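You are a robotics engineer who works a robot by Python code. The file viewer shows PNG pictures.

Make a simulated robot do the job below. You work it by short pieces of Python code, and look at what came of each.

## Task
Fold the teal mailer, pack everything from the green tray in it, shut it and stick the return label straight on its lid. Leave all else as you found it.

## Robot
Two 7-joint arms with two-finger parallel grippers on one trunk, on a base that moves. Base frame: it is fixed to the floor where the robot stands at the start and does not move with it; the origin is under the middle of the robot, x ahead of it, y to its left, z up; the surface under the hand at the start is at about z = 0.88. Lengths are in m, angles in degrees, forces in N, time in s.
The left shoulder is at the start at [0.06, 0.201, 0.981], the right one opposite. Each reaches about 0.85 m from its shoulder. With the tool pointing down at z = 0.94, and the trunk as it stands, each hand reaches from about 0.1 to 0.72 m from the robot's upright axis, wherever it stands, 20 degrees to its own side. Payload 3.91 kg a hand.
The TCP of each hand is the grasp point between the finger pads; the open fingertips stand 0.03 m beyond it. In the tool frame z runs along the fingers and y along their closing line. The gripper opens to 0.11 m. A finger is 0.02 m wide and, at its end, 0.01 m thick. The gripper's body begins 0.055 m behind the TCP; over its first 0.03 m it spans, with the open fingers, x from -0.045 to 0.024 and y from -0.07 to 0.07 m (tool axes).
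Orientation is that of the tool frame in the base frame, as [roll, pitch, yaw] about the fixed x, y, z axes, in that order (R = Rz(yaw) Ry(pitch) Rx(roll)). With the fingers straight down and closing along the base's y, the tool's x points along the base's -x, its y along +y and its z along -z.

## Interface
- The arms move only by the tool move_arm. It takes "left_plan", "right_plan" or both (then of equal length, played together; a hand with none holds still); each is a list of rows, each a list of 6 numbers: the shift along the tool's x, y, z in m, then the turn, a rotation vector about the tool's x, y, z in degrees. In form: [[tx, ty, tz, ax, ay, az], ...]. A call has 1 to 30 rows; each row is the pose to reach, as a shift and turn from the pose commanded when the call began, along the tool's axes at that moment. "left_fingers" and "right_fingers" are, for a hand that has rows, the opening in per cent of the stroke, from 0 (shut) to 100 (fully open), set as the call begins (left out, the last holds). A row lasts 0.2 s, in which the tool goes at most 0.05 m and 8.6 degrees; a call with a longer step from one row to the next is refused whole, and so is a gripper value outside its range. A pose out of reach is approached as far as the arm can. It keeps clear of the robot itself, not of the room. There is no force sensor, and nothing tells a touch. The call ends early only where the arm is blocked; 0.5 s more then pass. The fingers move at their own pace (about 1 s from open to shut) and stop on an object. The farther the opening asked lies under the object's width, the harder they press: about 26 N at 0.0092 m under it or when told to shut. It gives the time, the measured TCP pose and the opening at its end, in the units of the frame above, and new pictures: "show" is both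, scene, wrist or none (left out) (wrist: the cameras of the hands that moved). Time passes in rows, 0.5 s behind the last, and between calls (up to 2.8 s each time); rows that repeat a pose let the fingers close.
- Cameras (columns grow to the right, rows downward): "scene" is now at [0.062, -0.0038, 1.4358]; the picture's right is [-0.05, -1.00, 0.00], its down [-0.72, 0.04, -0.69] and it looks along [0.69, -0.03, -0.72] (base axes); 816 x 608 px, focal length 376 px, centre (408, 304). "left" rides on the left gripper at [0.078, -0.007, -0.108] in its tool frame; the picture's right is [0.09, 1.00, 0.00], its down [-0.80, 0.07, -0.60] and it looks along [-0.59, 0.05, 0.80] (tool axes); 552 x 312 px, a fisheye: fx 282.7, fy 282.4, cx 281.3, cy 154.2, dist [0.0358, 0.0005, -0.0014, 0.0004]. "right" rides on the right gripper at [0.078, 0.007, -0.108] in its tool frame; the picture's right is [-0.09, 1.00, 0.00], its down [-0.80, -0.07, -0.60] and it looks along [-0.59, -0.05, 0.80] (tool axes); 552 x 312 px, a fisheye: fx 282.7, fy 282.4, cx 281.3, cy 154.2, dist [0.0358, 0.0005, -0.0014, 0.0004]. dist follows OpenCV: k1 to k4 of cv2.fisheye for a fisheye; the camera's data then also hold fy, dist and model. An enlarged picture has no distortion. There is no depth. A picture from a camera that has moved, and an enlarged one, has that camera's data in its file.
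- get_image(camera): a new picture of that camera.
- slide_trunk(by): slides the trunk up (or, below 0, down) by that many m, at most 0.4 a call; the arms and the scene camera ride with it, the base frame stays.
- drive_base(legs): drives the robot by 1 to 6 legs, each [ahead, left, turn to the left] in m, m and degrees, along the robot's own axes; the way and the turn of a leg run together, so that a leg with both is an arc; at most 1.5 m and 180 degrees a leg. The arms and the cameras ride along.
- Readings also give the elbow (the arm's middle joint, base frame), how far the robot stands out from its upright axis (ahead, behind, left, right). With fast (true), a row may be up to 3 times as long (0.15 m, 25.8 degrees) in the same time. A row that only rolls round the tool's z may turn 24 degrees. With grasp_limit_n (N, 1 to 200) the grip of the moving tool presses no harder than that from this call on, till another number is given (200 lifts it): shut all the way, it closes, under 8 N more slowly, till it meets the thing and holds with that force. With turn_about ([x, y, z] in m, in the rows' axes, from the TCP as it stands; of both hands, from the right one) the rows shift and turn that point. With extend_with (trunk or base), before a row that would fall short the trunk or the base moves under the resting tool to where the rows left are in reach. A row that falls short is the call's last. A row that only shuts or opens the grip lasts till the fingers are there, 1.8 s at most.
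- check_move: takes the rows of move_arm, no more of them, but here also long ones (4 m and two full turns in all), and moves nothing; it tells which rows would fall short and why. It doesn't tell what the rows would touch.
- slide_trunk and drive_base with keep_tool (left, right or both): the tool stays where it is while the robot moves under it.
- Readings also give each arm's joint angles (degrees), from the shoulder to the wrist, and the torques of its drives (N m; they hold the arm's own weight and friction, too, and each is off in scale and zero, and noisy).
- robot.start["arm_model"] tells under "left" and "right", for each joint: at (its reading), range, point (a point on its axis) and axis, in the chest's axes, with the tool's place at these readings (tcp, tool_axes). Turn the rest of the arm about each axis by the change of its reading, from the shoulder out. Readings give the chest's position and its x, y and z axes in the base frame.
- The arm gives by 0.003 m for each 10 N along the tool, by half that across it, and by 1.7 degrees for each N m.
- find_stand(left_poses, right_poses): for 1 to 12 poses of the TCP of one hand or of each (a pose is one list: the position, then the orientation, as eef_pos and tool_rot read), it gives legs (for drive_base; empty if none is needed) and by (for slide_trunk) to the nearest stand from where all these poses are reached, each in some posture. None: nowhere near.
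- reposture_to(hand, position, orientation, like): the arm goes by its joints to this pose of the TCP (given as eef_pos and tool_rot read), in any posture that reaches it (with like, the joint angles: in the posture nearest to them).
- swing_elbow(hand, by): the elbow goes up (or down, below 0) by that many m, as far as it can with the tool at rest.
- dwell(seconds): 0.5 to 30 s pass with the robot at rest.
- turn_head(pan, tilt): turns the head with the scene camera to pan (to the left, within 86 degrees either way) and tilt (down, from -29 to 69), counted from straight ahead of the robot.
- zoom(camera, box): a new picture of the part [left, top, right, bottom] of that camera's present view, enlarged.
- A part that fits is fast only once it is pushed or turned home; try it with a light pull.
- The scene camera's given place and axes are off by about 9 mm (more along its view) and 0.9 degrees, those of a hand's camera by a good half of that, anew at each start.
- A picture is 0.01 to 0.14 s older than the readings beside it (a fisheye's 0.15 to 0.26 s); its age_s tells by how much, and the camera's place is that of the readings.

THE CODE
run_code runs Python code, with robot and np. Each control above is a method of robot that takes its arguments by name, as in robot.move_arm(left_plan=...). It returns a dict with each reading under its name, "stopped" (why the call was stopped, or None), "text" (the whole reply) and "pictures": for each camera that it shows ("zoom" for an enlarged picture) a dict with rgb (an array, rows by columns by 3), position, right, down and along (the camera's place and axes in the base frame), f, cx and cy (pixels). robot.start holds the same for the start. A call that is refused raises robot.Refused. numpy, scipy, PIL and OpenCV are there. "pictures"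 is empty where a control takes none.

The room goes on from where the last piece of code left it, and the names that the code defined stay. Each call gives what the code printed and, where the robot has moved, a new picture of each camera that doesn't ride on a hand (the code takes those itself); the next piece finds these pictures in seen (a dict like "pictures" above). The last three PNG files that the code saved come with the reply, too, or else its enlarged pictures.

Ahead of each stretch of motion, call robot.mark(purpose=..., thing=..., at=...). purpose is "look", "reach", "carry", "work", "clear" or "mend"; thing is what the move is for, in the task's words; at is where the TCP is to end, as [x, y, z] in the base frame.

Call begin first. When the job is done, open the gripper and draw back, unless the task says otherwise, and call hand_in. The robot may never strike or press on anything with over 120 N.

Request:
begin()

```text
The code runs in /workdir/runs/start0.
time_s: 0.0
left_eef_pos: [0.4768, 0.2734, 1.1437]
left_tool_rot: [-180.0, 0.0, -180.0]
left_grip_width: 0.1101
left_joint angles: [-8.6, 19.2, -0.7, 61.3, -20.1, 101.6, 4.2]
left_joint torques: [-3.71, -9.98, 2.3, -5.8, 0.01, 0.02, 0.12]
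left_elbow: [0.171, 0.2943, 1.2874]
right_eef_pos: [0.4368, -0.0875, 1.1036]
right_tool_rot: [-180.0, -0.1, 180.0]
right_grip_width: 0.1099
right_joint angles: [-37.8, 21.9, -10.8, 76.3, -13.7, 91.5, 28.2]
right_joint torques: [-2.69, -9.16, 1.55, -7.39, -0.04, 0.03, -0.18]
right_elbow: [0.1618, -0.2353, 1.3033]
trunk travel left (down, up): [-0.425, 0.165]
robot x, y, heading: [-0.0021, 0.0011, -0.0]
stands out: [0.522, 0.287, 0.361, 0.308]
chest position: [0.0015, 0.0008, 0.9806]
chest axes: [[1.0, 0.0, -0.0018], [0.0, 1.0, -0.0004], [0.0018, 0.0004, 1.0]]
head pan, tilt: [-2.8, 45.9]
at 0 s; pictures: scene
```

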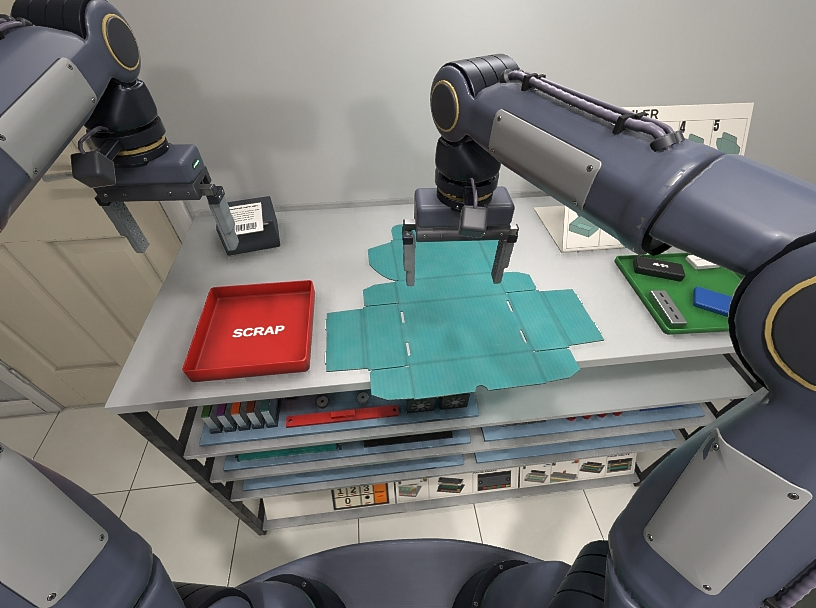

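```python
print(robot.start.keys())
for k,v in robot.start.items():
    if k not in('pictures','text'): print(k,v)
print({k:{a:b for a,b in v.items() if a!='rgb'} for k,v in robot.start['pictures'].items()})
from PIL import Image
def sv(p,name): Image.fromarray(p['rgb']).save(name)
z=robot.zoom(camera='scene',box=[310,205,630,420]); sv(z['pictures']['zoom'],'z1.png')
print({a:b for a,b in z['pictures']['zoom'].items() if a!='rgb'},z['pictures']['zoom']['rgb'].shape)
z=robot.zoom(camera='scene',box=[530,80,800,350]); sv(z['pictures']['zoom'],'z2.png')
z=robot.zoom(camera='scene',box=[180,170,330,290]); sv(z['pictures']['zoom'],'z3.png')
```

```text
dict_keys(['stopped', 'text', 'time_s', 'left_eef_pos', 'left_tool_rot', 'left_grip_width', 'left_joint angles', 'left_joint torques', 'left_elbow', 'right_eef_pos', 'right_tool_rot', 'right_grip_width', 'right_joint angles', 'right_joint torques', 'right_elbow', 'trunk travel left (down, up)', 'robot x, y, heading', 'stands out', 'chest position', 'chest axes', 'head pan, tilt', 'pictures', 'arm_model'])
stopped None
time_s 0.0
left_eef_pos [0.4768, 0.2734, 1.1437]
left_tool_rot [-180.0, 0.0, -180.0]
left_grip_width 0.1101
left_joint angles [-8.6, 19.2, -0.7, 61.3, -20.1, 101.6, 4.2]
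left_joint torques [-3.71, -9.98, 2.3, -5.8, 0.01, 0.02, 0.12]
left_elbow [0.171, 0.2943, 1.2874]
right_eef_pos [0.4368, -0.0875, 1.1036]
right_tool_rot [-180.0, -0.1, 180.0]
right_grip_width 0.1099
right_joint angles [-37.8, 21.9, -10.8, 76.3, -13.7, 91.5, 28.2]
right_joint torques [-2.69, -9.16, 1.55, -7.39, -0.04, 0.03, -0.18]
right_elbow [0.1618, -0.2353, 1.3033]
trunk travel left (down, up) [-0.425, 0.165]
robot x, y, heading [-0.0021, 0.0011, -0.0]
stands out [0.522, 0.287, 0.361, 0.308]
chest position [0.0015, 0.0008, 0.9806]
chest axes [[1.0, 0.0, -0.0018], [0.0, 1.0, -0.0004], [0.0018, 0.0004, 1.0]]
head pan, tilt [-2.8, 45.9]
arm_model {'left': {'at': [-8.63, 19.2, -0.7, 61.29, -20.06, 101.63, 4.24], 'range': [[-129.0, 129.0], [-84.0, 118.0], [-147.0, 147.0], [2.0, 152.0], [-164.0, 164.0], [-115.0, 115.0], [-172.0, 172.0]], 'point': [[0.0585, 0.1459, -0.1508], [0.0583, 0.201, 0.0004], [0.0911, 0.2291, 0.0921], [0.1676, 0.2947, 0.3062], [0.2651, 0.2875, 0.3266], [0.4722, 0.2721, 0.3699], [0.4724, 0.2721, 0.2999]], 'axis': [[-0.0017, 0.3425, 0.9395], [0.1506, 0.9289, -0.3384], [-0.3235, -0.2771, -0.9047], [0.1392, 0.9318, -0.3352], [-0.9763, 0.0724, -0.2041], [0.0739, 0.9973, 0.0006], [-0.0026, -0.0004, 1.0]], 'slides': [False, False, False, False, False, False, False], 'tcp': [0.4727, 0.2722, 0.1649], 'tool_axes': [[-1.0, -0.0001, -0.0026], [-0.0001, 1.0, 0.0004], [0.0026, 0.0004, -1.0]]}, 'right': {'at': [-37.76, 21.9, -10.75, 76.31, -13.75, 91.52, 28.19], 'range': [[-129.0, 129.0], [-84.0, 118.0], [-147.0, 147.0], [2.0, 152.0], [-164.0, 164.0], [-115.0, 115.0], [-172.0, 172.0]], 'point': [[0.0585, -0.1466, -0.1509], [0.0583, -0.2018, 0.0002], [0.088, -0.2123, 0.0966], [0.1574, -0.237, 0.3215], [0.2453, -0.1898, 0.3244], [0.4322, -0.0896, 0.3305], [0.4324, -0.0896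, 0.2605]], 'axis': [[0.0017, 0.3433, -0.9392], [-0.6128, 0.7426, 0.2703], [0.2932, -0.104, 0.9504], [-0.4651, 0.853, 0.2368], [0.881, 0.4723, 0.0289], [-0.4725, 0.8813, -0.0007], [0.0025, 0.0006, -1.0]], 'slides': [False, False, False, False, False, False, False], 'tcp': [0.4327, -0.0895, 0.1255], 'tool_axes': [[-1.0, -0.0001, -0.0025], [-0.0001, 1.0, 0.0006], [0.0025, 0.0006, -1.0]]}}
{'scene': {'position': array([ 0.062 , -0.0038,  1.4358]), 'right': array([-4.950e-02, -9.988e-01,  5.000e-04]), 'down': array([-0.7183,  0.0353, -0.6949]), 'along': array([ 0.694 , -0.0348, -0.7191]), 'f': 375.7, 'cx': 408.0, 'cy': 304.0, 'age_s': 0.136}, 'right': {'position': array([ 0.3573, -0.0815,  1.2146]), 'right': array([8.90e-02, 9.96e-01, 1.00e-04]), 'down': array([ 0.8035, -0.0719,  0.591 ]), 'along': array([ 0.5887, -0.0526, -0.8067]), 'f': 282.7, 'cx': 281.3, 'cy': 154.2, 'fy': 282.4, 'dist': array([ 0.0358,  0.0005, -0.0014,  0.0004]), 'model': 'fisheye', 'age_s': 0.224}, 'left': {'position': array([0.3997, 0.267 , 1.2508]), 'right': array([-0.0883,  0.9961,  0.0013]), 'down': array([0.8011, 0.0703, 0.5943]), 'along': array([ 0.5918,  0.0536, -0.8043]), 'f': 282.7, 'cx': 281.3, 'cy': 154.2, 'fy': 282.4, 'dist': array([ 0.0358,  0.0005, -0.0014,  0.0004]), 'model': 'fisheye', 'age_s': 0.173}}
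{'position': array([ 0.062 , -0.0038,  1.4358]), 'right': array([-4.950e-02, -9.988e-01,  5.000e-04]), 'down': array([-0.7183,  0.0353, -0.6949]), 'along': array([ 0.694 , -0.0348, -0.7191]), 'f': 958.0, 'cx': 249.9, 'cy': 282.3, 'age_s': 0.136} (608, 816, 3)
at 0 s; pictures: z1.png, z2.png, z3.png
```

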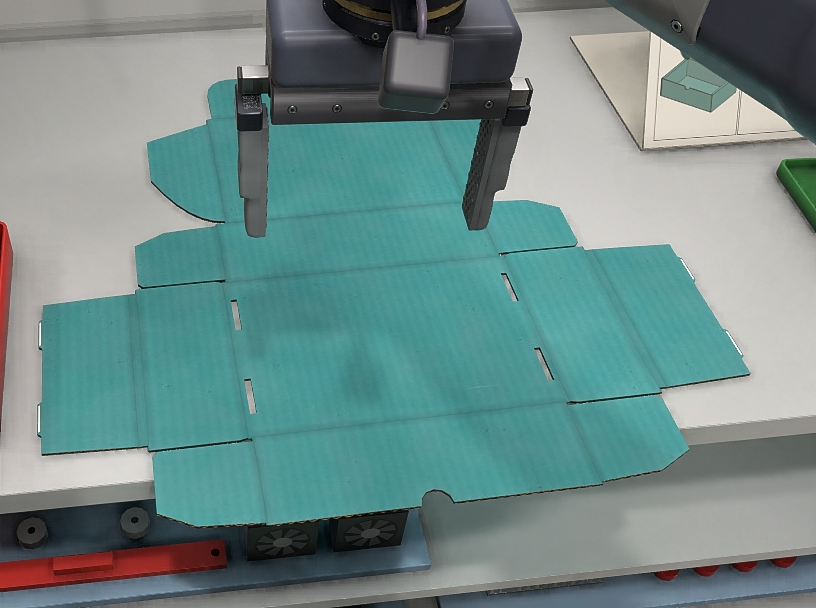

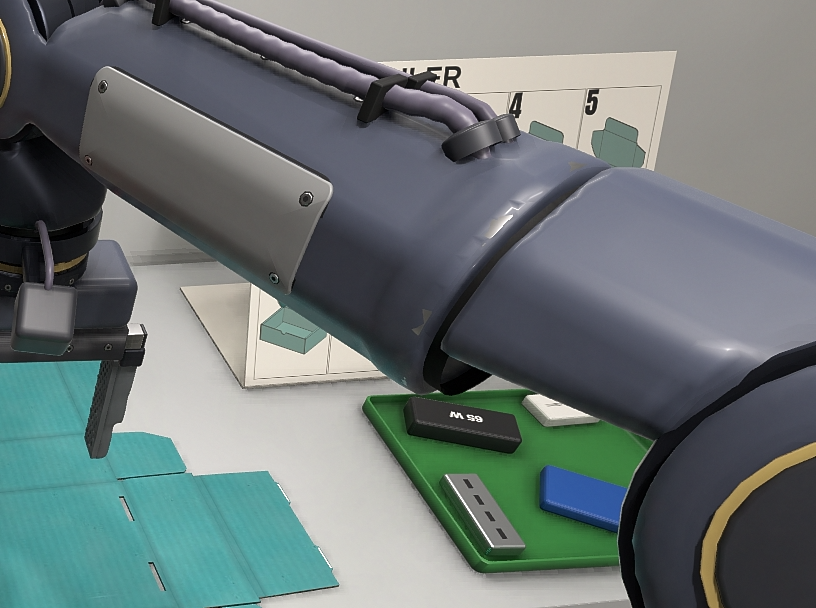

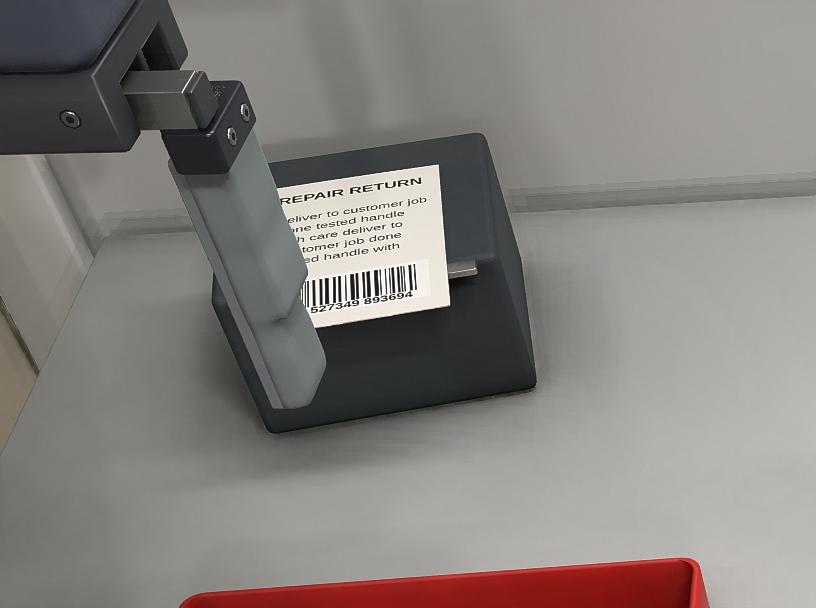

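```python
for c in('left','right'):
    p=robot.get_image(camera=c)['pictures'][c]
    Image.fromarray(p['rgb']).resize((1104,624),Image.LANCZOS).save(c+'.png')
import inspect
print([m for m in dir(robot) if not m.startswith('_')])
```

```text
['Refused', 'start']
at 0 s; pictures: left.png, right.png
```

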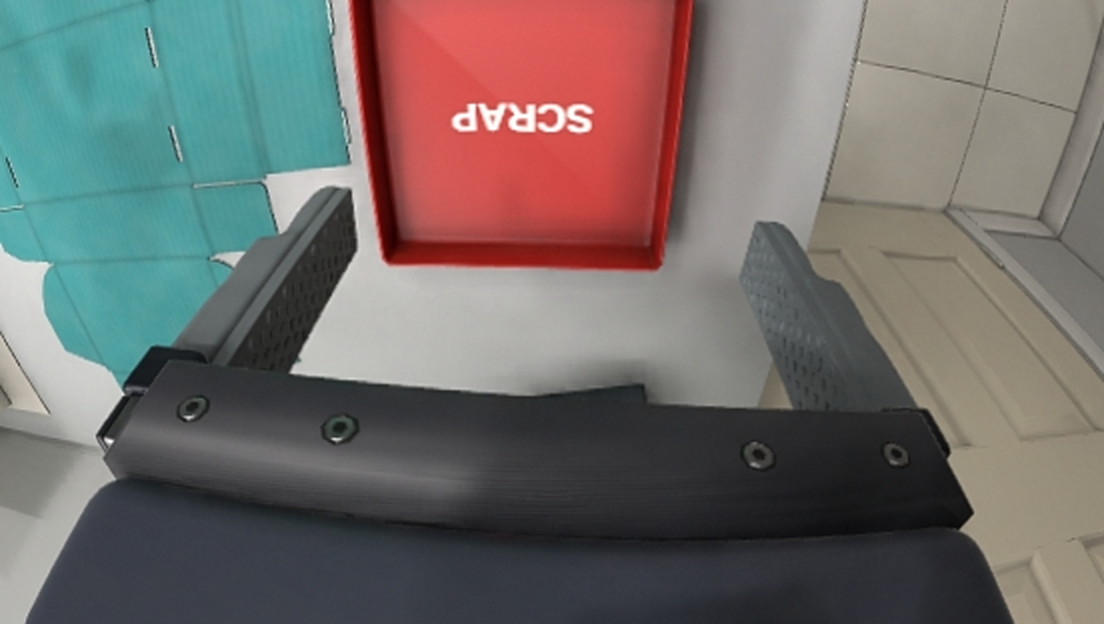

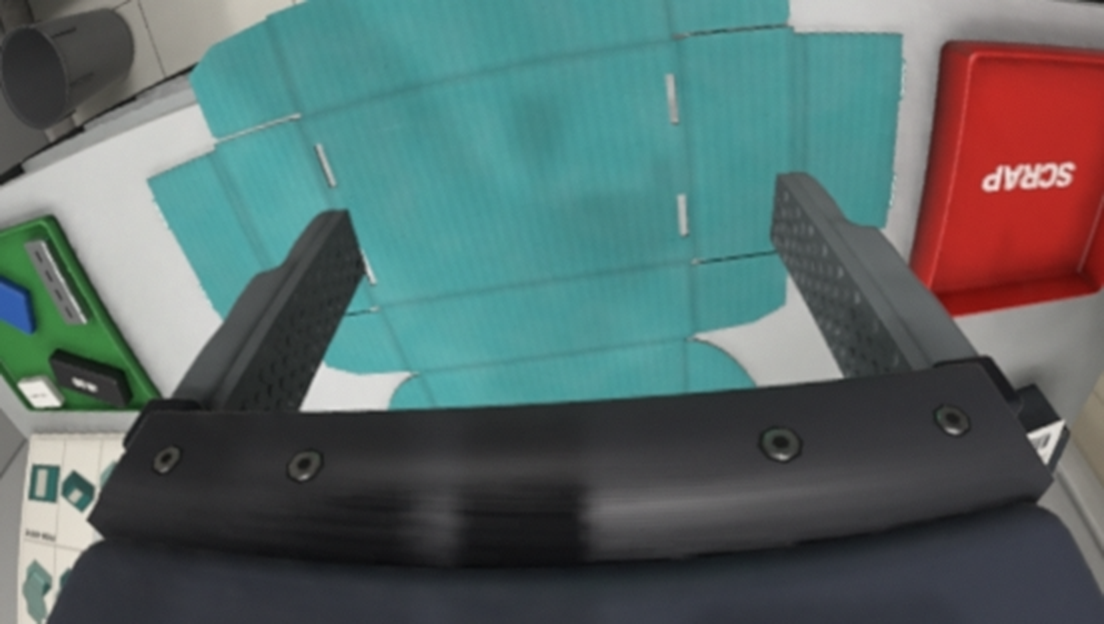

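```python
z=robot.zoom(camera='right',box=[0,200,100,312]); sv(z['pictures']['zoom'],'z1.png')
z=robot.zoom(camera='right',box=[0,90,120,220]); sv(z['pictures']['zoom'],'z2.png')
zb=robot.zoom(camera='scene',box=[310,205,630,420])['pictures']['zoom']
import cv2
def ray(p,u,v):
    if p.get('model')=='fisheye':
        K=np.array([[p['f'],0,p['cx']],[0,p['fy'],p['cy']],[0,0,1]])
        x,y=cv2.fisheye.undistortPoints(np.array([[[u,v]]],float),K,np.array(p['dist']))[0,0]
    else:
        x=(u-p['cx'])/p['f']; y=(v-p['cy'])/p.get('fy',p['f'])
    d=np.array(p['along'])+x*np.array(p['right'])+y*np.array(p['down'])
    return np.array(p['position']),d/np.linalg.norm(d)
def onz(p,u,v,z=0.88):
    o,d=ray(p,u,v); return o+d*(z-o[2])/d[2]
def proj(p,P):
    P=np.atleast_2d(P)-np.array(p['position'])
    c=np.stack([P@p['right'],P@p['down'],P@p['along']],1)
    if p.get('model')=='fisheye':
        K=np.array([[p['f'],0,p['cx']],[0,p['fy'],p['cy']],[0,0,1]])
        return cv2.fisheye.distortPoints((c[:,:2]/c[:,2:])[None],K,np.array(p['dist']))[0]
    return np.stack([p['cx']+p['f']*c[:,0]/c[:,2],p['cy']+p.get('fy',p['f'])*c[:,1]/c[:,2]],1)
np.set_printoptions(precision=4,suppress=True,linewidth=160)
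pts=dict(FL=(252,438),FR=(567,402),BL=(225,281),BR=(500,254),Lo_f=(148,449),Lo_b=(140,289),Li_f=(42,454),Li_b=(43,305),Ro_f=(660,393),Ri_f=(750,375),Ri_b=(670,245),Ro_b=(585,247),
 frontL=(267,525),frontR=(603,483),earFL=(153,453),earFL2=(157,515),earFR=(688,449),backL=(217,224),backR=(490,200),lidL=(210,120),dustL1=(148,142),dustL2=(152,183),flapL=(210,85),notch=(438,491),
 slotL1a=(234,300),slotL1b=(238,330),slotL2a=(247,379),slotL2b=(252,414),slotR1a=(504,273),slotR1b=(515,302),slotR2a=(537,347),slotR2b=(550,380),tabL=(0,496),tabR=(816,416))
for k,(u,v) in pts.items(): print(k,onz(zb,u,v,0.883))
```

```text
FL [ 0.4455 -0.0246  0.883 ]
FR [ 0.4653 -0.2515  0.883 ]
BL [ 0.5979 -0.0106  0.883 ]
BR [ 0.6179 -0.2385  0.883 ]
Lo_f [0.4399 0.0473 0.883 ]
Lo_b [0.5924 0.0573 0.883 ]
Li_f [0.4394 0.1196 0.883 ]
Li_b [0.5787 0.1328 0.883 ]
Ro_f [ 0.47   -0.3208  0.883 ]
Ri_f [ 0.483  -0.3925  0.883 ]
Ri_b [ 0.6215 -0.3827  0.883 ]
Ro_b [ 0.6226 -0.3111  0.883 ]
frontL [ 0.3777 -0.0308  0.883 ]
frontR [ 0.3979 -0.2567  0.883 ]
earFL [0.4365 0.0438 0.883 ]
earFL2 [0.3884 0.0402 0.883 ]
earFR [ 0.4217 -0.3233  0.883 ]
backL [ 0.6659 -0.006   0.883 ]
backR [ 0.6853 -0.2454  0.883 ]
lidL [ 0.8137 -0.003   0.883 ]
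dustL1 [0.7823 0.0555 0.883 ]
dustL2 [0.7228 0.0505 0.883 ]
flapL [ 0.872  -0.0043  0.883 ]
notch [ 0.3972 -0.1456  0.883 ]
slotL1a [ 0.5767 -0.0171  0.883 ]
slotL1b [ 0.5452 -0.0189  0.883 ]
slotL2a [ 0.4974 -0.0236  0.883 ]
slotL2b [ 0.4659 -0.0256  0.883 ]
slotR1a [ 0.5959 -0.2367  0.883 ]
slotR1b [ 0.5637 -0.2379  0.883 ]
slotR2a [ 0.5172 -0.2432  0.883 ]
slotR2b [ 0.4856 -0.2446  0.883 ]
tabL [0.4077 0.1439 0.883 ]
tabR [ 0.4445 -0.424   0.883 ]
at 0 s; pictures: z1.png, z2.png
```

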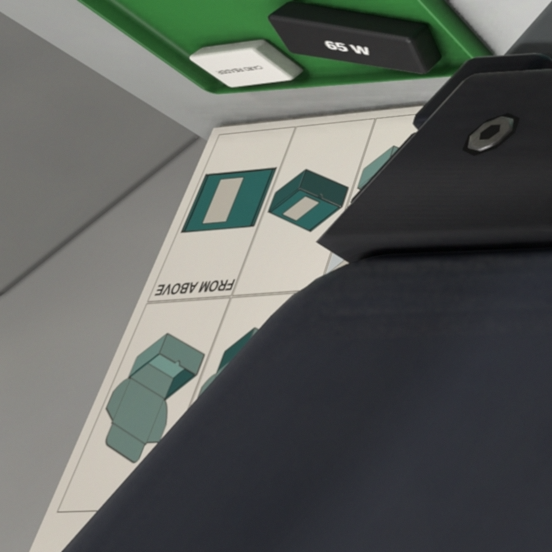

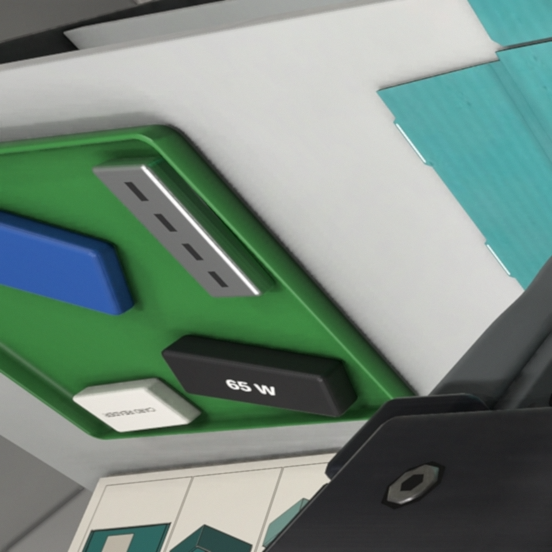

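```python
Z={}
def zm(cam,box,name=None):
    p=robot.zoom(camera=cam,box=list(box))['pictures']['zoom']
    if name: sv(p,name+'.png'); Z[name]=p
    return p
zm('scene',[315,290,451,410],'a1');zm('scene',[490,270,626,400],'a2');zm('scene',[350,215,470,315],'a3')
```

```text
at 0 s; pictures: a1.png, a2.png, a3.png
```

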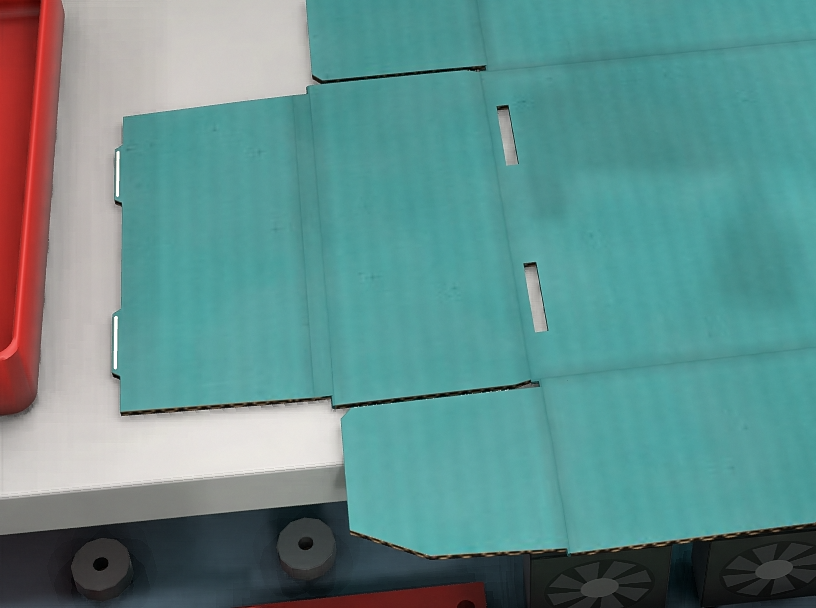

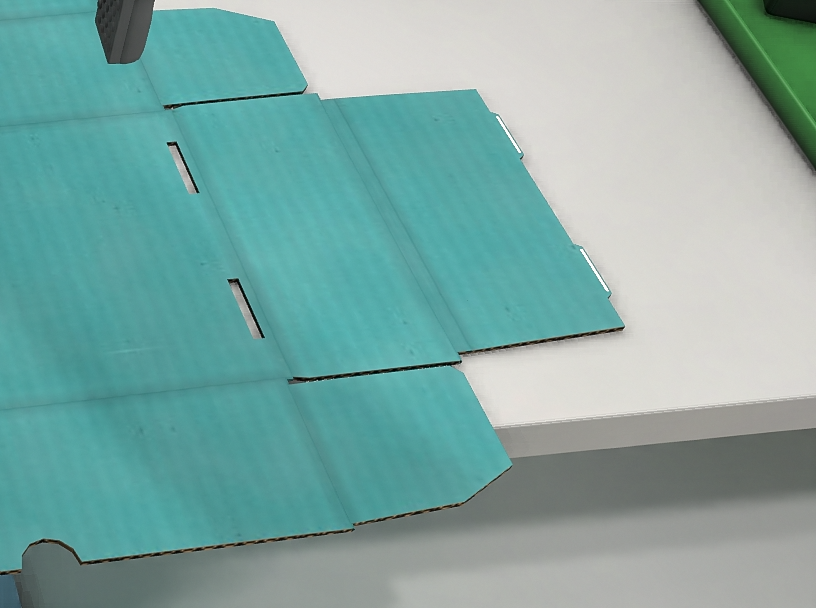

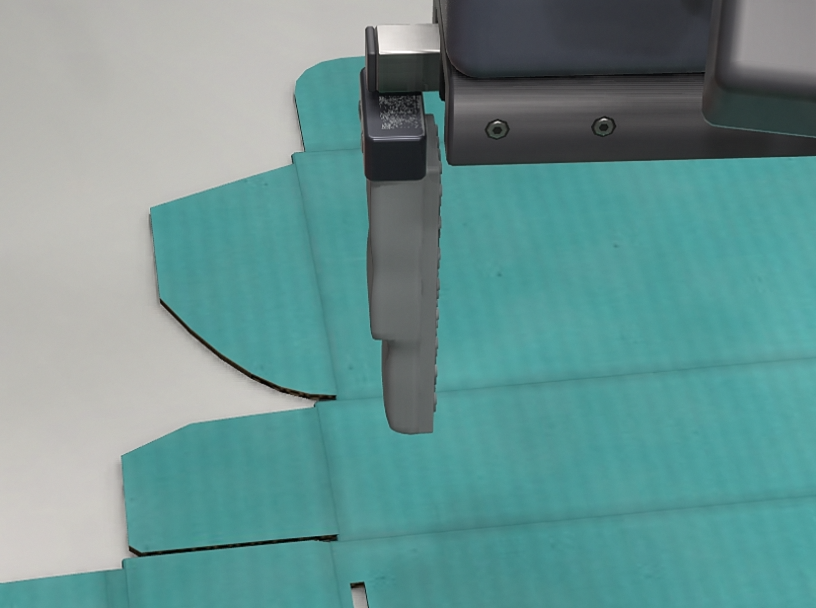

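```python
zm('right',[320,0,480,180],'b1');zm('right',[60,0,240,200],'b2');zm('left',[0,0,190,190],'b3')
```

```text
at 0 s; pictures: b1.png, b2.png, b3.png
```

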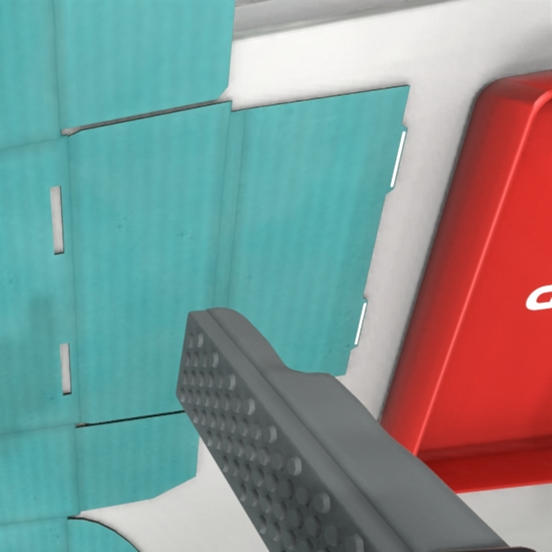

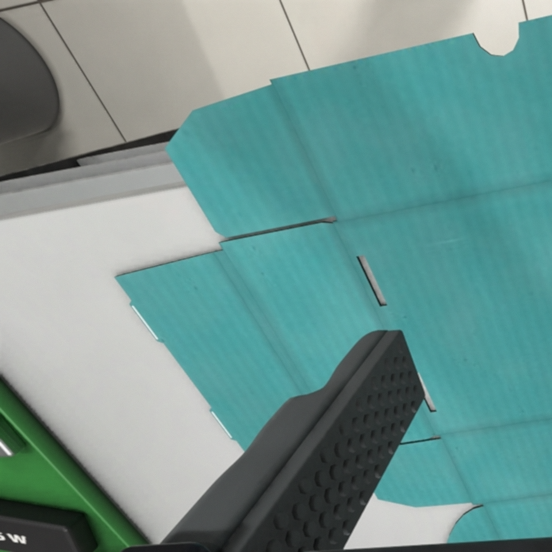

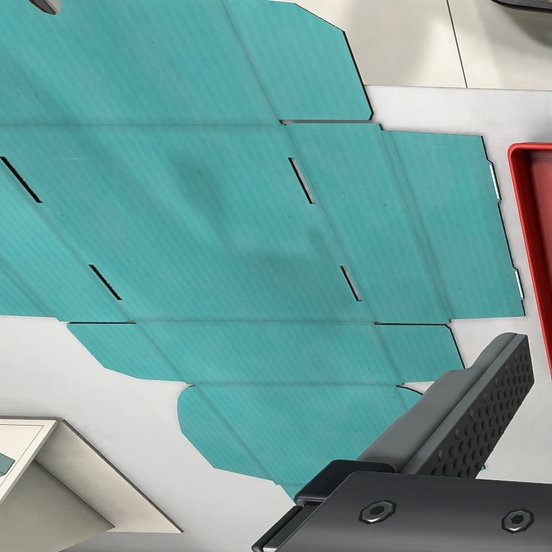

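```python
from scipy.spatial.transform import Rotation as Rot
from scipy.optimize import least_squares
obs={'Li_f':[('a1',121,412),('b1',409,85),('b3',483,136)],
'Li_b':[('a1',123,117),('b1',346,375),('b3',525,316)],
'Lo_f':[('a1',332,404),('b1',231,101),('b3',381,124)],
'Lo_b':[('a1',307,86),('b3',450,322)],
'sLf':[('a1',536,297),('b1',57,220),('b3',302,181)],
'sLb':[('a1',508,135),('b1',66,369),('b3',351,283)],
'sRf':[('a2',246,308),('b2',372,281),('b3',20,180)],
'sRb':[('a2',183,167),('b3',105,282)],
'Ri_f':[('a2',624,326),('b2',116,276)],
'Ro_f':[('a2',461,361),('b2',220,243)],
'fwR':[('a2',354,528),('b2',271,80)],
'eFR':[('a2',512,464),('b2',166,149)],
'eFL':[('a1',349,530),('b3',344,31)],
'eFL2':[('a1',431,555),('b3',297,4)],
'eBL':[('a3',122,456),('b1',196,477)]}
cam_of={'a':'scene','b1':'right','b2':'right','b3':'left'}
def cam(n): return cam_of.get(n,cam_of.get(n[0]))
def corr(p,x):
    R=np.stack([p['right'],p['down'],p['along']],1)
    R2=R@Rot.from_rotvec(x[3:]).as_matrix()
    q=dict(p); q['position']=np.array(p['position'])+R@x[:3]; q['right'],q['down'],q['along']=R2.T
    return q
names=list(obs); cams=['scene','right','left']
P0=np.array([onz(Z[obs[n][0][0]],*obs[n][0][1:],0.883) for n in names])
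def res(x,flat=True):
    C={c:x[6*i:6*i+6] for i,c in enumerate(cams)}; P=x[18:-1].reshape(-1,3); r=[]
    for n,p in zip(names,P):
        for im,u,v in obs[n]: r+=list((proj(corr(Z[im],C[cam(im)]),p)[0]-(u,v))/1.2)
        if flat and n[0] in 'LRs': r.append((p[2]-x[-1])/0.0005)
    for c in cams:
        s=1 if c=='scene' else .55
        r+=list(C[c][:3]/(0.0052*s))+list(C[c][3:]/(np.radians(.52)*s))
    return np.array(r)
s=least_squares(res,np.r_[np.zeros(18),P0.ravel(),0.883],x_scale=0.001)
print(s.cost,s.x[:18].reshape(3,6),s.x[-1]); 
cov=np.linalg.inv(s.jac.T@s.jac); print(np.sqrt(np.diag(cov))[-4:])
for n,p in zip(names,s.x[18:-1].reshape(-1,3)): print(n,p)
CC={c:s.x[6*i:6*i+6] for i,c in enumerate(cams)}
```

```text
15.300385892090373 [[-0.0003  0.0051 -0.0072 -0.0131  0.0027 -0.0002]
 [ 0.0032  0.0025  0.0071 -0.0034 -0.0052  0.0017]
 [-0.0025 -0.0011 -0.0055  0.0062 -0.0031 -0.0033]] 0.8947891709404383
[0.004  0.0025 0.0047 0.0041]
Li_f [0.4137 0.116  0.8947]
Li_b [0.5469 0.1277 0.8949]
Lo_f [0.4132 0.0452 0.8946]
Lo_b [0.5592 0.058  0.8949]
sLf [ 0.4541 -0.0256  0.8948]
sLb [ 0.5303 -0.0189  0.8948]
sRf [ 0.4727 -0.2385  0.8948]
sRb [ 0.5488 -0.2315  0.8948]
Ri_f [ 0.4564 -0.3832  0.8948]
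Ro_f [ 0.4434 -0.3141  0.8947]
fwR [ 0.3731 -0.251   0.8941]
eFR [ 0.3964 -0.3167  0.8947]
eFL [0.3658 0.0389 0.8941]
eFL2 [0.3561 0.013  0.8929]
eBL [0.6087 0.0599 0.8935]
at 0 s; pictures: none, as the robot has not moved
```

```python
S0=robot.get_image(camera='scene')['pictures']['scene']
Sc=corr(S0,CC['scene'])
for k,(u,v,z) in dict(trayBL=(615,256,.905),trayFL=(665,333,.905),charger=(660,266,.92),hub=(668,308,.905),blue=(715,300,.905),reader=(702,262,.905),label=(246,229,.97),dispFL=(226,254,.892),dispFR=(279,246,.892),wall1=(400,200,.892),posterFL=(562,251,.892),redFR=(310,372,.892),redBR=(313,292,.892),tabFL=(106,407,.892),tabFR=(735,346,.892)).items(): print(k,onz(Sc,u,v,z))
zm('scene',[390,200,530,304],'c1');zm('scene',[80,160,260,270],'c2')
zm('right',[130,70,250,160],'c3')
```

```text
trayBL [ 0.6773 -0.4961  0.905 ]
trayFL [ 0.4586 -0.4933  0.905 ]
charger [ 0.6231 -0.5626  0.92  ]
hub [ 0.5187 -0.5313  0.905 ]
blue [ 0.535  -0.6353  0.905 ]
reader [ 0.6482 -0.6774  0.905 ]
label [0.7253 0.3019 0.97  ]
dispFL [0.7422 0.3747 0.892 ]
dispFR [0.7659 0.2598 0.892 ]
wall1 [ 0.9516 -0.029   0.892 ]
posterFL [ 0.7161 -0.3937  0.892 ]
redFR [0.4154 0.144  0.892 ]
redBR [0.6093 0.1623 0.892 ]
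tabFL [0.3659 0.4576 0.892 ]
tabFR [ 0.4329 -0.6163  0.892 ]
at 0 s; pictures: c1.png, c2.png, c3.png
```

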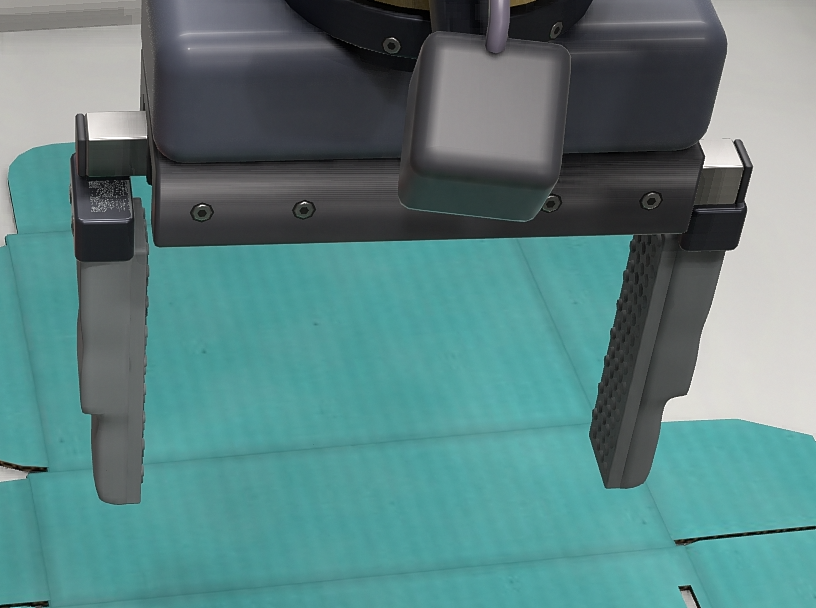

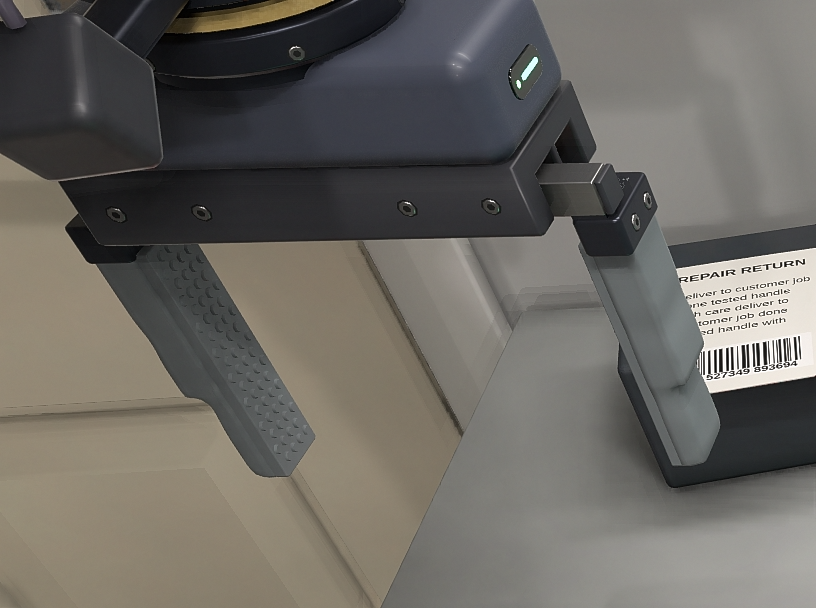

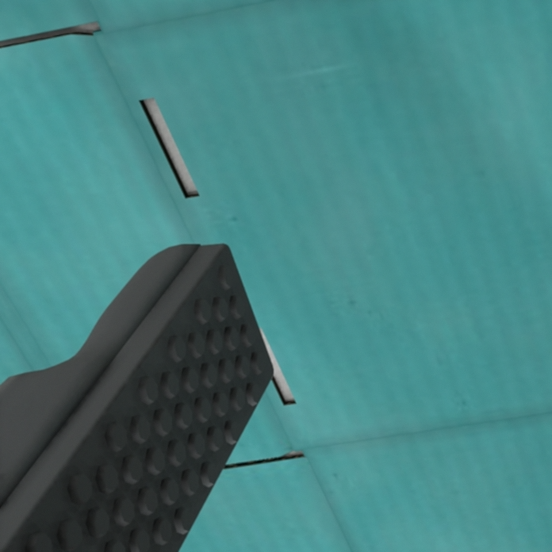

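```python
Z['L0']=robot.get_image(camera='left')['pictures']['left'];Z['R0']=robot.get_image(camera='right')['pictures']['right']
cam_of.update({'c1':'scene','c2':'scene','c3':'right','L0':'left','R0':'right'})
r0=robot.get_image(camera='right'); print(r0['text'])
def RR(rpy): return Rot.from_euler('xyz',rpy,degrees=True).as_matrix()
T0={h:(np.array(robot.start[h+'_eef_pos']),RR(robot.start[h+'_tool_rot'])) for h in('left','right')}
h2=lambda u,v:((u+.5)/2-.5,(v+.5)/2-.5)
gobs=[('right','t++','c1',140,503),('right','t+-','c1',606,488),('right','t--','c1',589,437),
('right','s+a','c1',202,212),('right','s+b','c1',303,210),('right','s-b','c1',551,203),('right','s-a','c1',651,201),
('left','t++','c2',291,476),('left','t-+','c2',315,436),('left','t+-','c2',672,464),
('left','s+a','c2',116,214),('left','s+b','c2',201,213),('left','s-b','c2',407,208),('left','s-a','c2',490,206),
('right','t++','b1',189,312),('right','t-+','b1',176,396),('right','t+-','c3',228,245),('right','t--','c3',273,371),
('right','s-a','R0',*h2(166,460)),('right','s-b','R0',*h2(304,466)),('right','s+b','R0',*h2(780,444)),('right','s+a','R0',*h2(951,420)),
('left','t+-','L0',*h2(351,188)),('left','t--','L0',*h2(357,250)),('left','t++','L0',*h2(757,222)),('left','t-+','L0',*h2(741,279)),
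('left','s-a','L0',*h2(192,408)),('left','s-b','L0',*h2(339,428)),('left','s+b','L0',*h2(758,454)),('left','s+a','L0',*h2(895,454))]
def gp(n,g):
    sg=lambda c:1 if c=='+' else -1
    if n[0]=='t': return np.array([sg(n[1])*g[0],sg(n[2])*g[1],g[2]])
    return np.array([g[3],sg(n[1])*(g[4] if n[2]=='a' else g[5]),g[6]])
g0=np.array([.0095,.055,.03,.024,.055,.03,-.062])
camnom={'left':np.array([.078,-.007,-.108]),'right':np.array([.078,.007,-.108])}
# tool pose implied by the given camera place
Tc={h:(Z[h[0].upper()+'0']['position']-T0[h][1]@camnom[h],T0[h][1]) for h in T0}
print(Tc['left'][0],Tc['right'][0])
def res2(x):
    r=list(res(x[:-7])); g=x[-7:]; C={c:x[6*i:6*i+6] for i,c in enumerate(cams)}
    for h,n,im,u,v in gobs:
        P=Tc[h][0]+Tc[h][1]@gp(n,g)
        r+=list((proj(corr(Z[im],C[cam(im)]),P)[0]-(u,v))/(3 if im[0] in'bc' else 1))
    r+=list((g-g0)/np.array([.001,.0005,.001,.002,.01,.01,.005]))
    return np.array(r)
s2=least_squares(res2,np.r_[s.x,g0],x_scale=0.001)
print(s2.cost,s2.x[:18].reshape(3,6),s2.x[-8],s2.x[-7:]); 
cov=np.linalg.inv(s2.jac.T@s2.jac); print(np.sqrt(np.diag(cov))[-11:-7])
for n,p in zip(names,s2.x[18:-8].reshape(-1,3)): print(n,p)
print(np.round(res2(s2.x)[-67:-7].reshape(-1,2),1).T)
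```

```text
taken
[0.4777 0.274  1.1428] [ 0.4351 -0.0885  1.1065]
47.47543989211516 [[-0.0018  0.0036 -0.0082 -0.0161  0.0082 -0.0026]
 [ 0.0017  0.0033  0.0127 -0.0087 -0.01   -0.001 ]
 [ 0.0039  0.0038  0.0033  0.012  -0.0088 -0.0058]] 0.883293404216213 [ 0.0095  0.0559  0.0292  0.0233  0.0457  0.0251 -0.0652]
[0.0023 0.0008 0.0026 0.0013]
Li_f [0.4204 0.1164 0.883 ]
Li_b [0.5563 0.1283 0.8833]
Lo_f [0.4198 0.0442 0.883 ]
Lo_b [0.569  0.0569 0.8832]
sLf [ 0.4617 -0.0283  0.8833]
sLb [ 0.5397 -0.0215  0.8832]
sRf [ 0.4807 -0.2467  0.8837]
sRb [ 0.5587 -0.2397  0.8834]
Ri_f [ 0.4644 -0.3956  0.8835]
Ro_f [ 0.451  -0.3244  0.8833]
fwR [ 0.3785 -0.2588  0.884 ]
eFR [ 0.4023 -0.3261  0.8847]
eFL [0.3716 0.0376 0.8823]
eFL2 [0.3616 0.0112 0.8814]
eBL [0.6186 0.0586 0.8827]
[[-0.2 -0.1  0.1  0.5  0.7  0.1  0.2 -0.3  0.6  0.4  1.   0.8  0.2  0.3 -0.   0.1 -0.2  0.3  0.  -0.4  0.1  0.6  0.9  1.2 -0.  -0.4  0.5  0.  -0.   0.3]
 [-0.3 -0.2 -1.1 -0.4 -0.6 -0.3 -0.5  0.1  0.2  0.7  0.8  0.6  0.8  0.9 -0.2 -0.8 -0.4 -0.2 -0.1 -0.   0.3  0.3  0.9 -0.1  0.5  0.5 -0.8 -0.4  0.7  0.3]]
at 0 s; pictures: none, as the robot has not moved
```

```python
CC={c:s2.x[6*i:6*i+6] for i,c in enumerate(cams)}
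from scipy.spatial.transform import Slerp
CMD={h:[Tc[h][0].copy(),RR([180,0,180])] for h in Tc}
LAST={'r':robot.start}
def unit(v): v=np.array(v,float); return v/np.linalg.norm(v)
def Rz(a): return Rot.from_euler('z',a,degrees=True).as_matrix()
def Rax(ax,a): return Rot.from_rotvec(unit(ax)*np.radians(a)).as_matrix()
def frame(z,x):
    z=unit(z); x=np.array(x,float); x=unit(x-z*(x@z)); return np.stack([x,np.cross(z,x),z],1)
def rpy(R): return list(map(float,Rot.from_matrix(R).as_euler('xyz',degrees=True)))
def ang(R1,R2): return np.degrees(Rot.from_matrix(R1.T@R2).magnitude())
def seg(A,B,n):
    sl=Slerp([0,1],Rot.from_matrix([A[1],B[1]]))
    return [(A[0]+(B[0]-A[0])*k/n,sl(k/n).as_matrix()) for k in range(1,n+1)]
def nst(A,B,st=.04,sa=8): return max(1,int(np.ceil(max(np.linalg.norm(B[0]-A[0])/st,ang(A[1],B[1])/sa)-1e-6)))
def path(h,wps,st=.04,sa=8,start=None):
    A=start or CMD[h]; out=[]
    for w in wps:
        B=(np.array(w[0],float),w[1] if len(w)>1 and w[1] is not None else A[1])
        out+=seg(A,B,nst(A,B,w[2] if len(w)>2 else st,sa)); A=B
    return out
def stretch(h,P,n):
    if len(P)==n: return P
    Q=[tuple(CMD[h])]+list(P); out=[]
    for k in range(1,n+1):
        t=k*len(P)/n; i=min(int(t),len(P)-1); f=t-i
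        sl=Slerp([0,1],Rot.from_matrix([Q[i][1],Q[i+1][1]]))
        out.append((Q[i][0]*(1-f)+Q[i+1][0]*f,sl(min(f,1)).as_matrix()))
    return out
def rows(h,P,A=None):
    p0,R0=A or CMD[h]
    return [[float(a) for a in np.r_[R0.T@(p-p0),Rot.from_matrix(R0.T@R).as_rotvec(degrees=True)]] for p,R in P]
def meas(h,r=None):
    r=r or LAST['r']; return np.array(r[h+'_eef_pos']),RR(r[h+'_tool_rot'])
LOG=[]
def report(r):
    for h in('left','right'):
        p,R=meas(h,r)
        print(h,'pos',p,'err mm',np.round((p-CMD[h][0])*1000,1),'rot err',np.round(Rot.from_matrix(R@CMD[h][1].T).as_rotvec(degrees=True),1),'w',r[h+'_grip_width'],'q',r[h+'_joint angles'])
def go(left=None,right=None,lf=None,rf=None,show=None,quiet=False,**kw):
    PL={h:P for h,P in(('left',left),('right',right)) if P}
    n=max(len(P) for P in PL.values()); PL={h:stretch(h,P,n) for h,P in PL.items()}
    nch=int(np.ceil(n/30)); cuts=[round(n*k/nch) for k in range(nch+1)]
    for a,b in zip(cuts,cuts[1:]):
        args={h+'_plan':rows(h,P[a:b]) for h,P in PL.items()}
        if a==0:
            if lf is not None: args['left_fingers']=float(lf)
            if rf is not None: args['right_fingers']=float(rf)
        if show and b==n: args['show']=show
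        r=robot.move_arm(**args,**kw); LAST['r']=r
        for h,P in PL.items(): CMD[h]=[P[b-1][0].copy(),P[b-1][1].copy()]
        LOG.append(({h:[CMD[h][0].copy(),CMD[h][1].copy()] for h in CMD},{k:v for k,v in r.items() if k!='pictures'}))
        if r['stopped']:
            print('STOPPED',r['stopped']); print(r['text']); report(r); raise RuntimeError('stopped')
    if not quiet: report(r)
    return r
def chk(left=None,right=None):
    PL={h:P for h,P in(('left',left),('right',right)) if P}
    n=max(len(P) for P in PL.values()); PL={h:stretch(h,P,n) for h,P in PL.items()}
    idx=list(range(n)) if n<=30 else [round(k) for k in np.linspace(0,n-1,30)]
    r=robot.check_move(**{h+'_plan':rows(h,[P[i] for i in idx]) for h,P in PL.items()})
    print(r['text']); return r
def mark(p,t,at): robot.mark(purpose=p,thing=t,at=[float(a) for a in at])
BOX={'c':np.array([.5102,-.134,.88]),'yaw':4.97}
def B(u,v,z): return BOX['c']+Rz(BOX['yaw'])@np.array([u,v,z])
def D(u,v,z): return Rz(BOX['yaw'])@np.array([u,v,z],float)
def toB(P): return (np.array(P)-BOX['c'])@Rz(BOX['yaw'])
def F(z,x): return frame(D(*z),D(*x))
dn=[180,0,180]
print(robot.find_stand(right_poses=[[.66,-.69,.91]+dn,[.53,-.54,.91]+dn,[.51,-.13,.92]+dn,[.62,-.33,.91]+dn,[.36,-.2,.9]+rpy(F((.57,0,-.82),(-1,0,0)))],left_poses=[[.51,-.13,.91]+dn,[.5,.13,.91]+dn,[.62,.06,.91]+dn])['text'])
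for n,p in zip(names,s2.x[18:-8].reshape(-1,3)): print(n,toB(p))
Sc=corr(zb,CC['scene'])
for k,(u,v) in pts.items(): print(k,toB(onz(Sc,u,v,0.8833)))
```

```text
legs: [[0.075, -0.3, 0.0]]
by: 0.1
Li_f [-0.0678  0.2573  0.003 ]
Li_b [0.0686 0.2573 0.0033]
Lo_f [-0.0746  0.1853  0.003 ]
Lo_b [0.0751 0.1851 0.0032]
sLf [-0.0391  0.1095  0.0033]
sLb [0.0392 0.1095 0.0032]
sRf [-0.0392 -0.1097  0.0037]
sRb [ 0.0391 -0.1095  0.0034]
Ri_f [-0.0683 -0.2566  0.0035]
Ro_f [-0.0754 -0.1846  0.0033]
fwR [-0.142  -0.1129  0.004 ]
eFR [-0.1242 -0.182   0.0047]
eFL [-0.1232  0.183   0.0023]
eFL2 [-0.1354  0.1575  0.0014]
eBL [0.1246 0.1825 0.0027]
FL [-0.0746  0.1134  0.0033]
FR [-0.0745 -0.1138  0.0033]
BL [0.0753 0.1137 0.0033]
BR [ 0.0757 -0.1134  0.0033]
Lo_f [-0.0739  0.185   0.0033]
Lo_b [0.0756 0.1812 0.0033]
Li_f [-0.0682  0.2566  0.0033]
Li_b [0.0686 0.2567 0.0033]
Ro_f [-0.0758 -0.1833  0.0033]
Ri_f [-0.0692 -0.256   0.0033]
Ri_b [ 0.0673 -0.2569  0.0033]
Ro_b [ 0.0743 -0.1859  0.0033]
frontL [-0.1416  0.1132  0.0033]
frontR [-0.1413 -0.1135  0.0033]
earFL [-0.0775  0.1819  0.0033]
earFL2 [-0.1249  0.1827  0.0033]
earFR [-0.1236 -0.182   0.0033]
backL [0.1416 0.1124 0.0033]
backR [ 0.1406 -0.1257  0.0033]
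lidL [0.2841 0.1023 0.0033]
dustL1 [0.2587 0.1625 0.0033]
dustL2 [0.201  0.1629 0.0033]
flapL [0.3398 0.0961 0.0033]
notch [-0.1323 -0.0027  0.0033]
slotL1a [0.0542 0.1092 0.0033]
slotL1b [0.0234 0.1102 0.0033]
slotL2a [-0.0236  0.1098  0.0033]
slotL2b [-0.0547  0.1105  0.0033]
slotR1a [ 0.0545 -0.1098  0.0033]
slotR1b [ 0.023  -0.1083  0.0033]
slotR2a [-0.0229 -0.1099  0.0033]
slotR2b [-0.054  -0.1087  0.0033]
tabL [-0.0972  0.2836  0.0033]
tabR [-0.1097 -0.2845  0.0033]
at 0 s; pictures: scene
```

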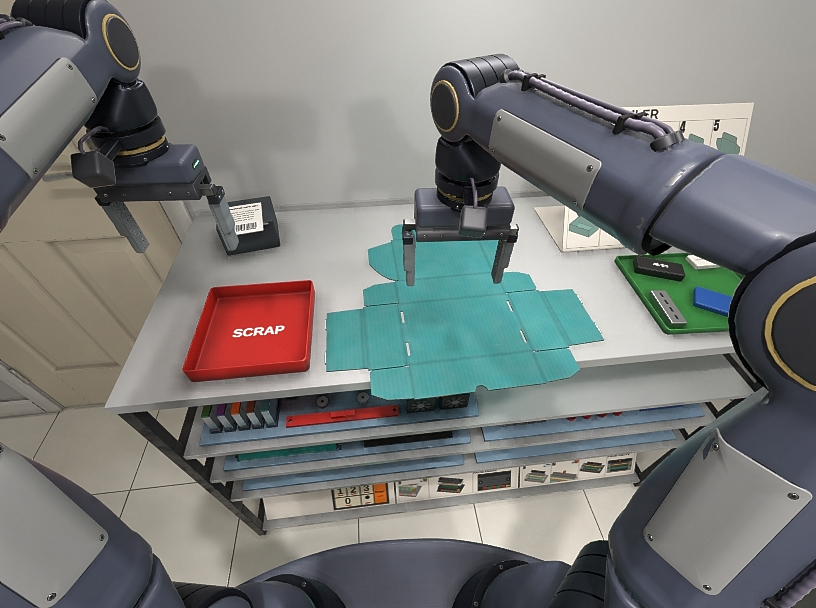

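```python
mark('reach','teal mailer',[.46,-.23,1.10])
r=robot.drive_base(legs=[[0.012,-0.178,5.0]]); print(r['text'])
Z['S1']=r['pictures']['scene']
r=robot.slide_trunk(by=0.1,keep_tool='both'); print(r['text']); LAST['r']=r
```

```text
time_s: 1.6
left_eef_pos: [0.4698, 0.14, 1.1433]
left_tool_rot: [-179.9, -0.2, -174.7]
left_grip_width: 0.1101
left_joint angles: [-8.6, 19.2, -0.7, 61.2, -20.1, 101.7, 4.2]
left_joint torques: [-4.45, -9.24, 2.64, -5.89, 0.11, 0.06, 0.14]
left_elbow: [0.1629, 0.1337, 1.2893]
right_eef_pos: [0.4613, -0.2252, 1.1061]
right_tool_rot: [-179.9, -0.1, -174.7]
right_grip_width: 0.1099
right_joint angles: [-37.8, 21.9, -10.7, 76.3, -13.7, 91.6, 28.2]
right_joint torques: [-1.82, -9.76, 1.24, -7.33, -0.16, 0.01, -0.21]
right_elbow: [0.1984, -0.4009, 1.3032]
trunk travel left (down, up): [-0.425, 0.165]
robot x, y, heading: [0.0229, -0.1746, 5.2]
stands out: [0.522, 0.287, 0.362, 0.307]
chest position: [0.0228, -0.1745, 0.9795]
chest axes: [[0.996, 0.0888, -0.0016], [-0.0888, 0.996, -0.0013], [0.0015, 0.0014, 1.0]]
head pan, tilt: [-2.8, 45.9]
time_s: 3.7
left_eef_pos: [0.4712, 0.1393, 1.143]
left_tool_rot: [180.0, -0.1, -174.9]
left_grip_width: 0.1101
left_joint angles: [-4.9, 18.4, -2.1, 79.6, -19.5, 83.5, 5.4]
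left_joint torques: [-3.92, -10.03, 2.52, -6.26, 0.01, 0.08, 0.12]
left_elbow: [0.16, 0.1394, 1.3866]
right_eef_pos: [0.4624, -0.2262, 1.1049]
right_tool_rot: [-179.9, -0.1, -175.0]
right_grip_width: 0.1099
right_joint angles: [-35.2, 23.9, -12.0, 91.6, -14.0, 73.7, 28.8]
right_joint torques: [-2.85, -9.81, 1.66, -7.47, -0.05, 0.11, -0.19]
right_elbow: [0.2108, -0.3935, 1.3989]
trunk travel left (down, up): [-0.525, 0.065]
robot x, y, heading: [0.0229, -0.1747, 5.2]
stands out: [0.522, 0.287, 0.366, 0.299]
chest position: [0.0216, -0.1749, 1.0797]
chest axes: [[0.9961, 0.0887, -0.0017], [-0.0887, 0.9961, -0.0004], [0.0017, 0.0006, 1.0]]
head pan, tilt: [-2.8, 45.9]
at 4 s; pictures: scene
```

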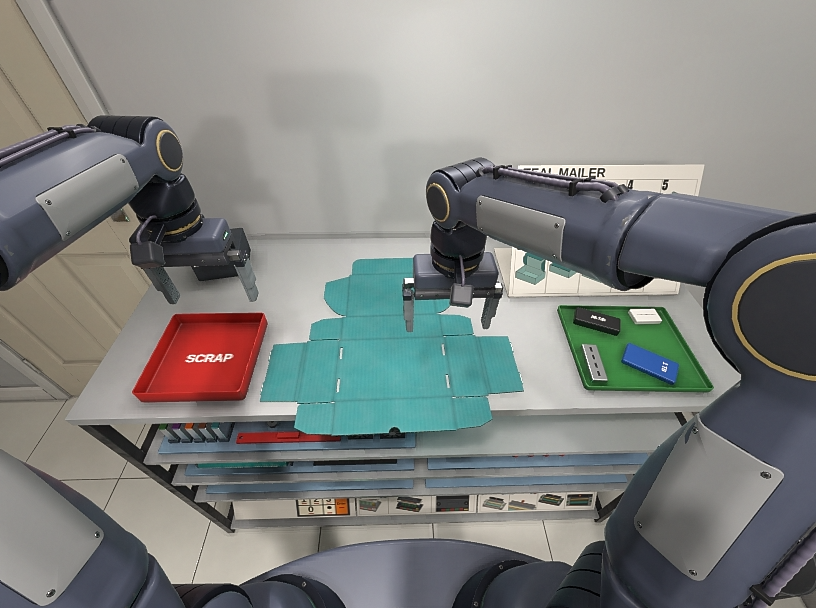

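```python
zm('scene',[250,315,410,440],'d1');zm('scene',[385,315,545,440],'d2');zm('scene',[310,240,490,345],'d3')
```

```text
at 4 s; pictures: d1.png, d2.png, d3.png
```

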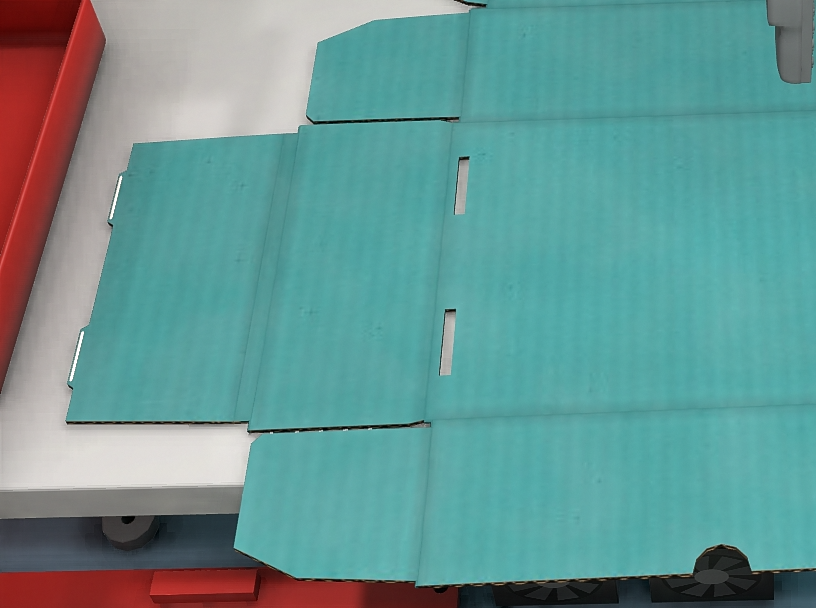

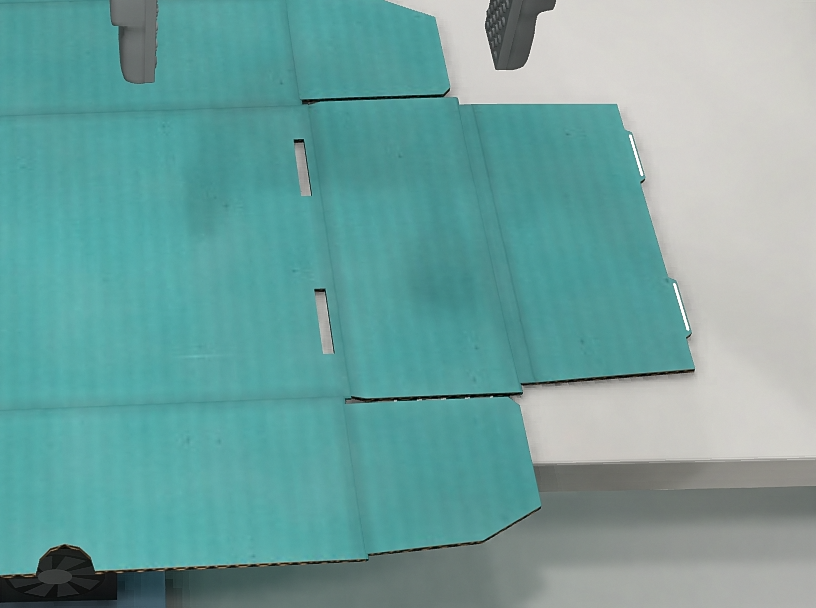

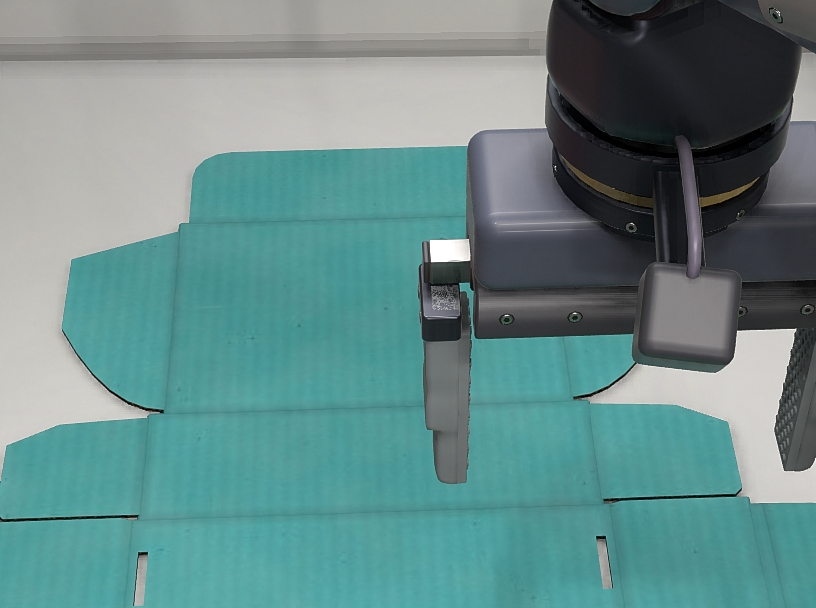

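```python
zm('right',[270,0,552,200],'e1');zm('right',[60,0,300,200],'e2');zm('left',[30,0,300,200],'e3')
```

```text
at 4 s; pictures: e1.png, e2.png, e3.png
```

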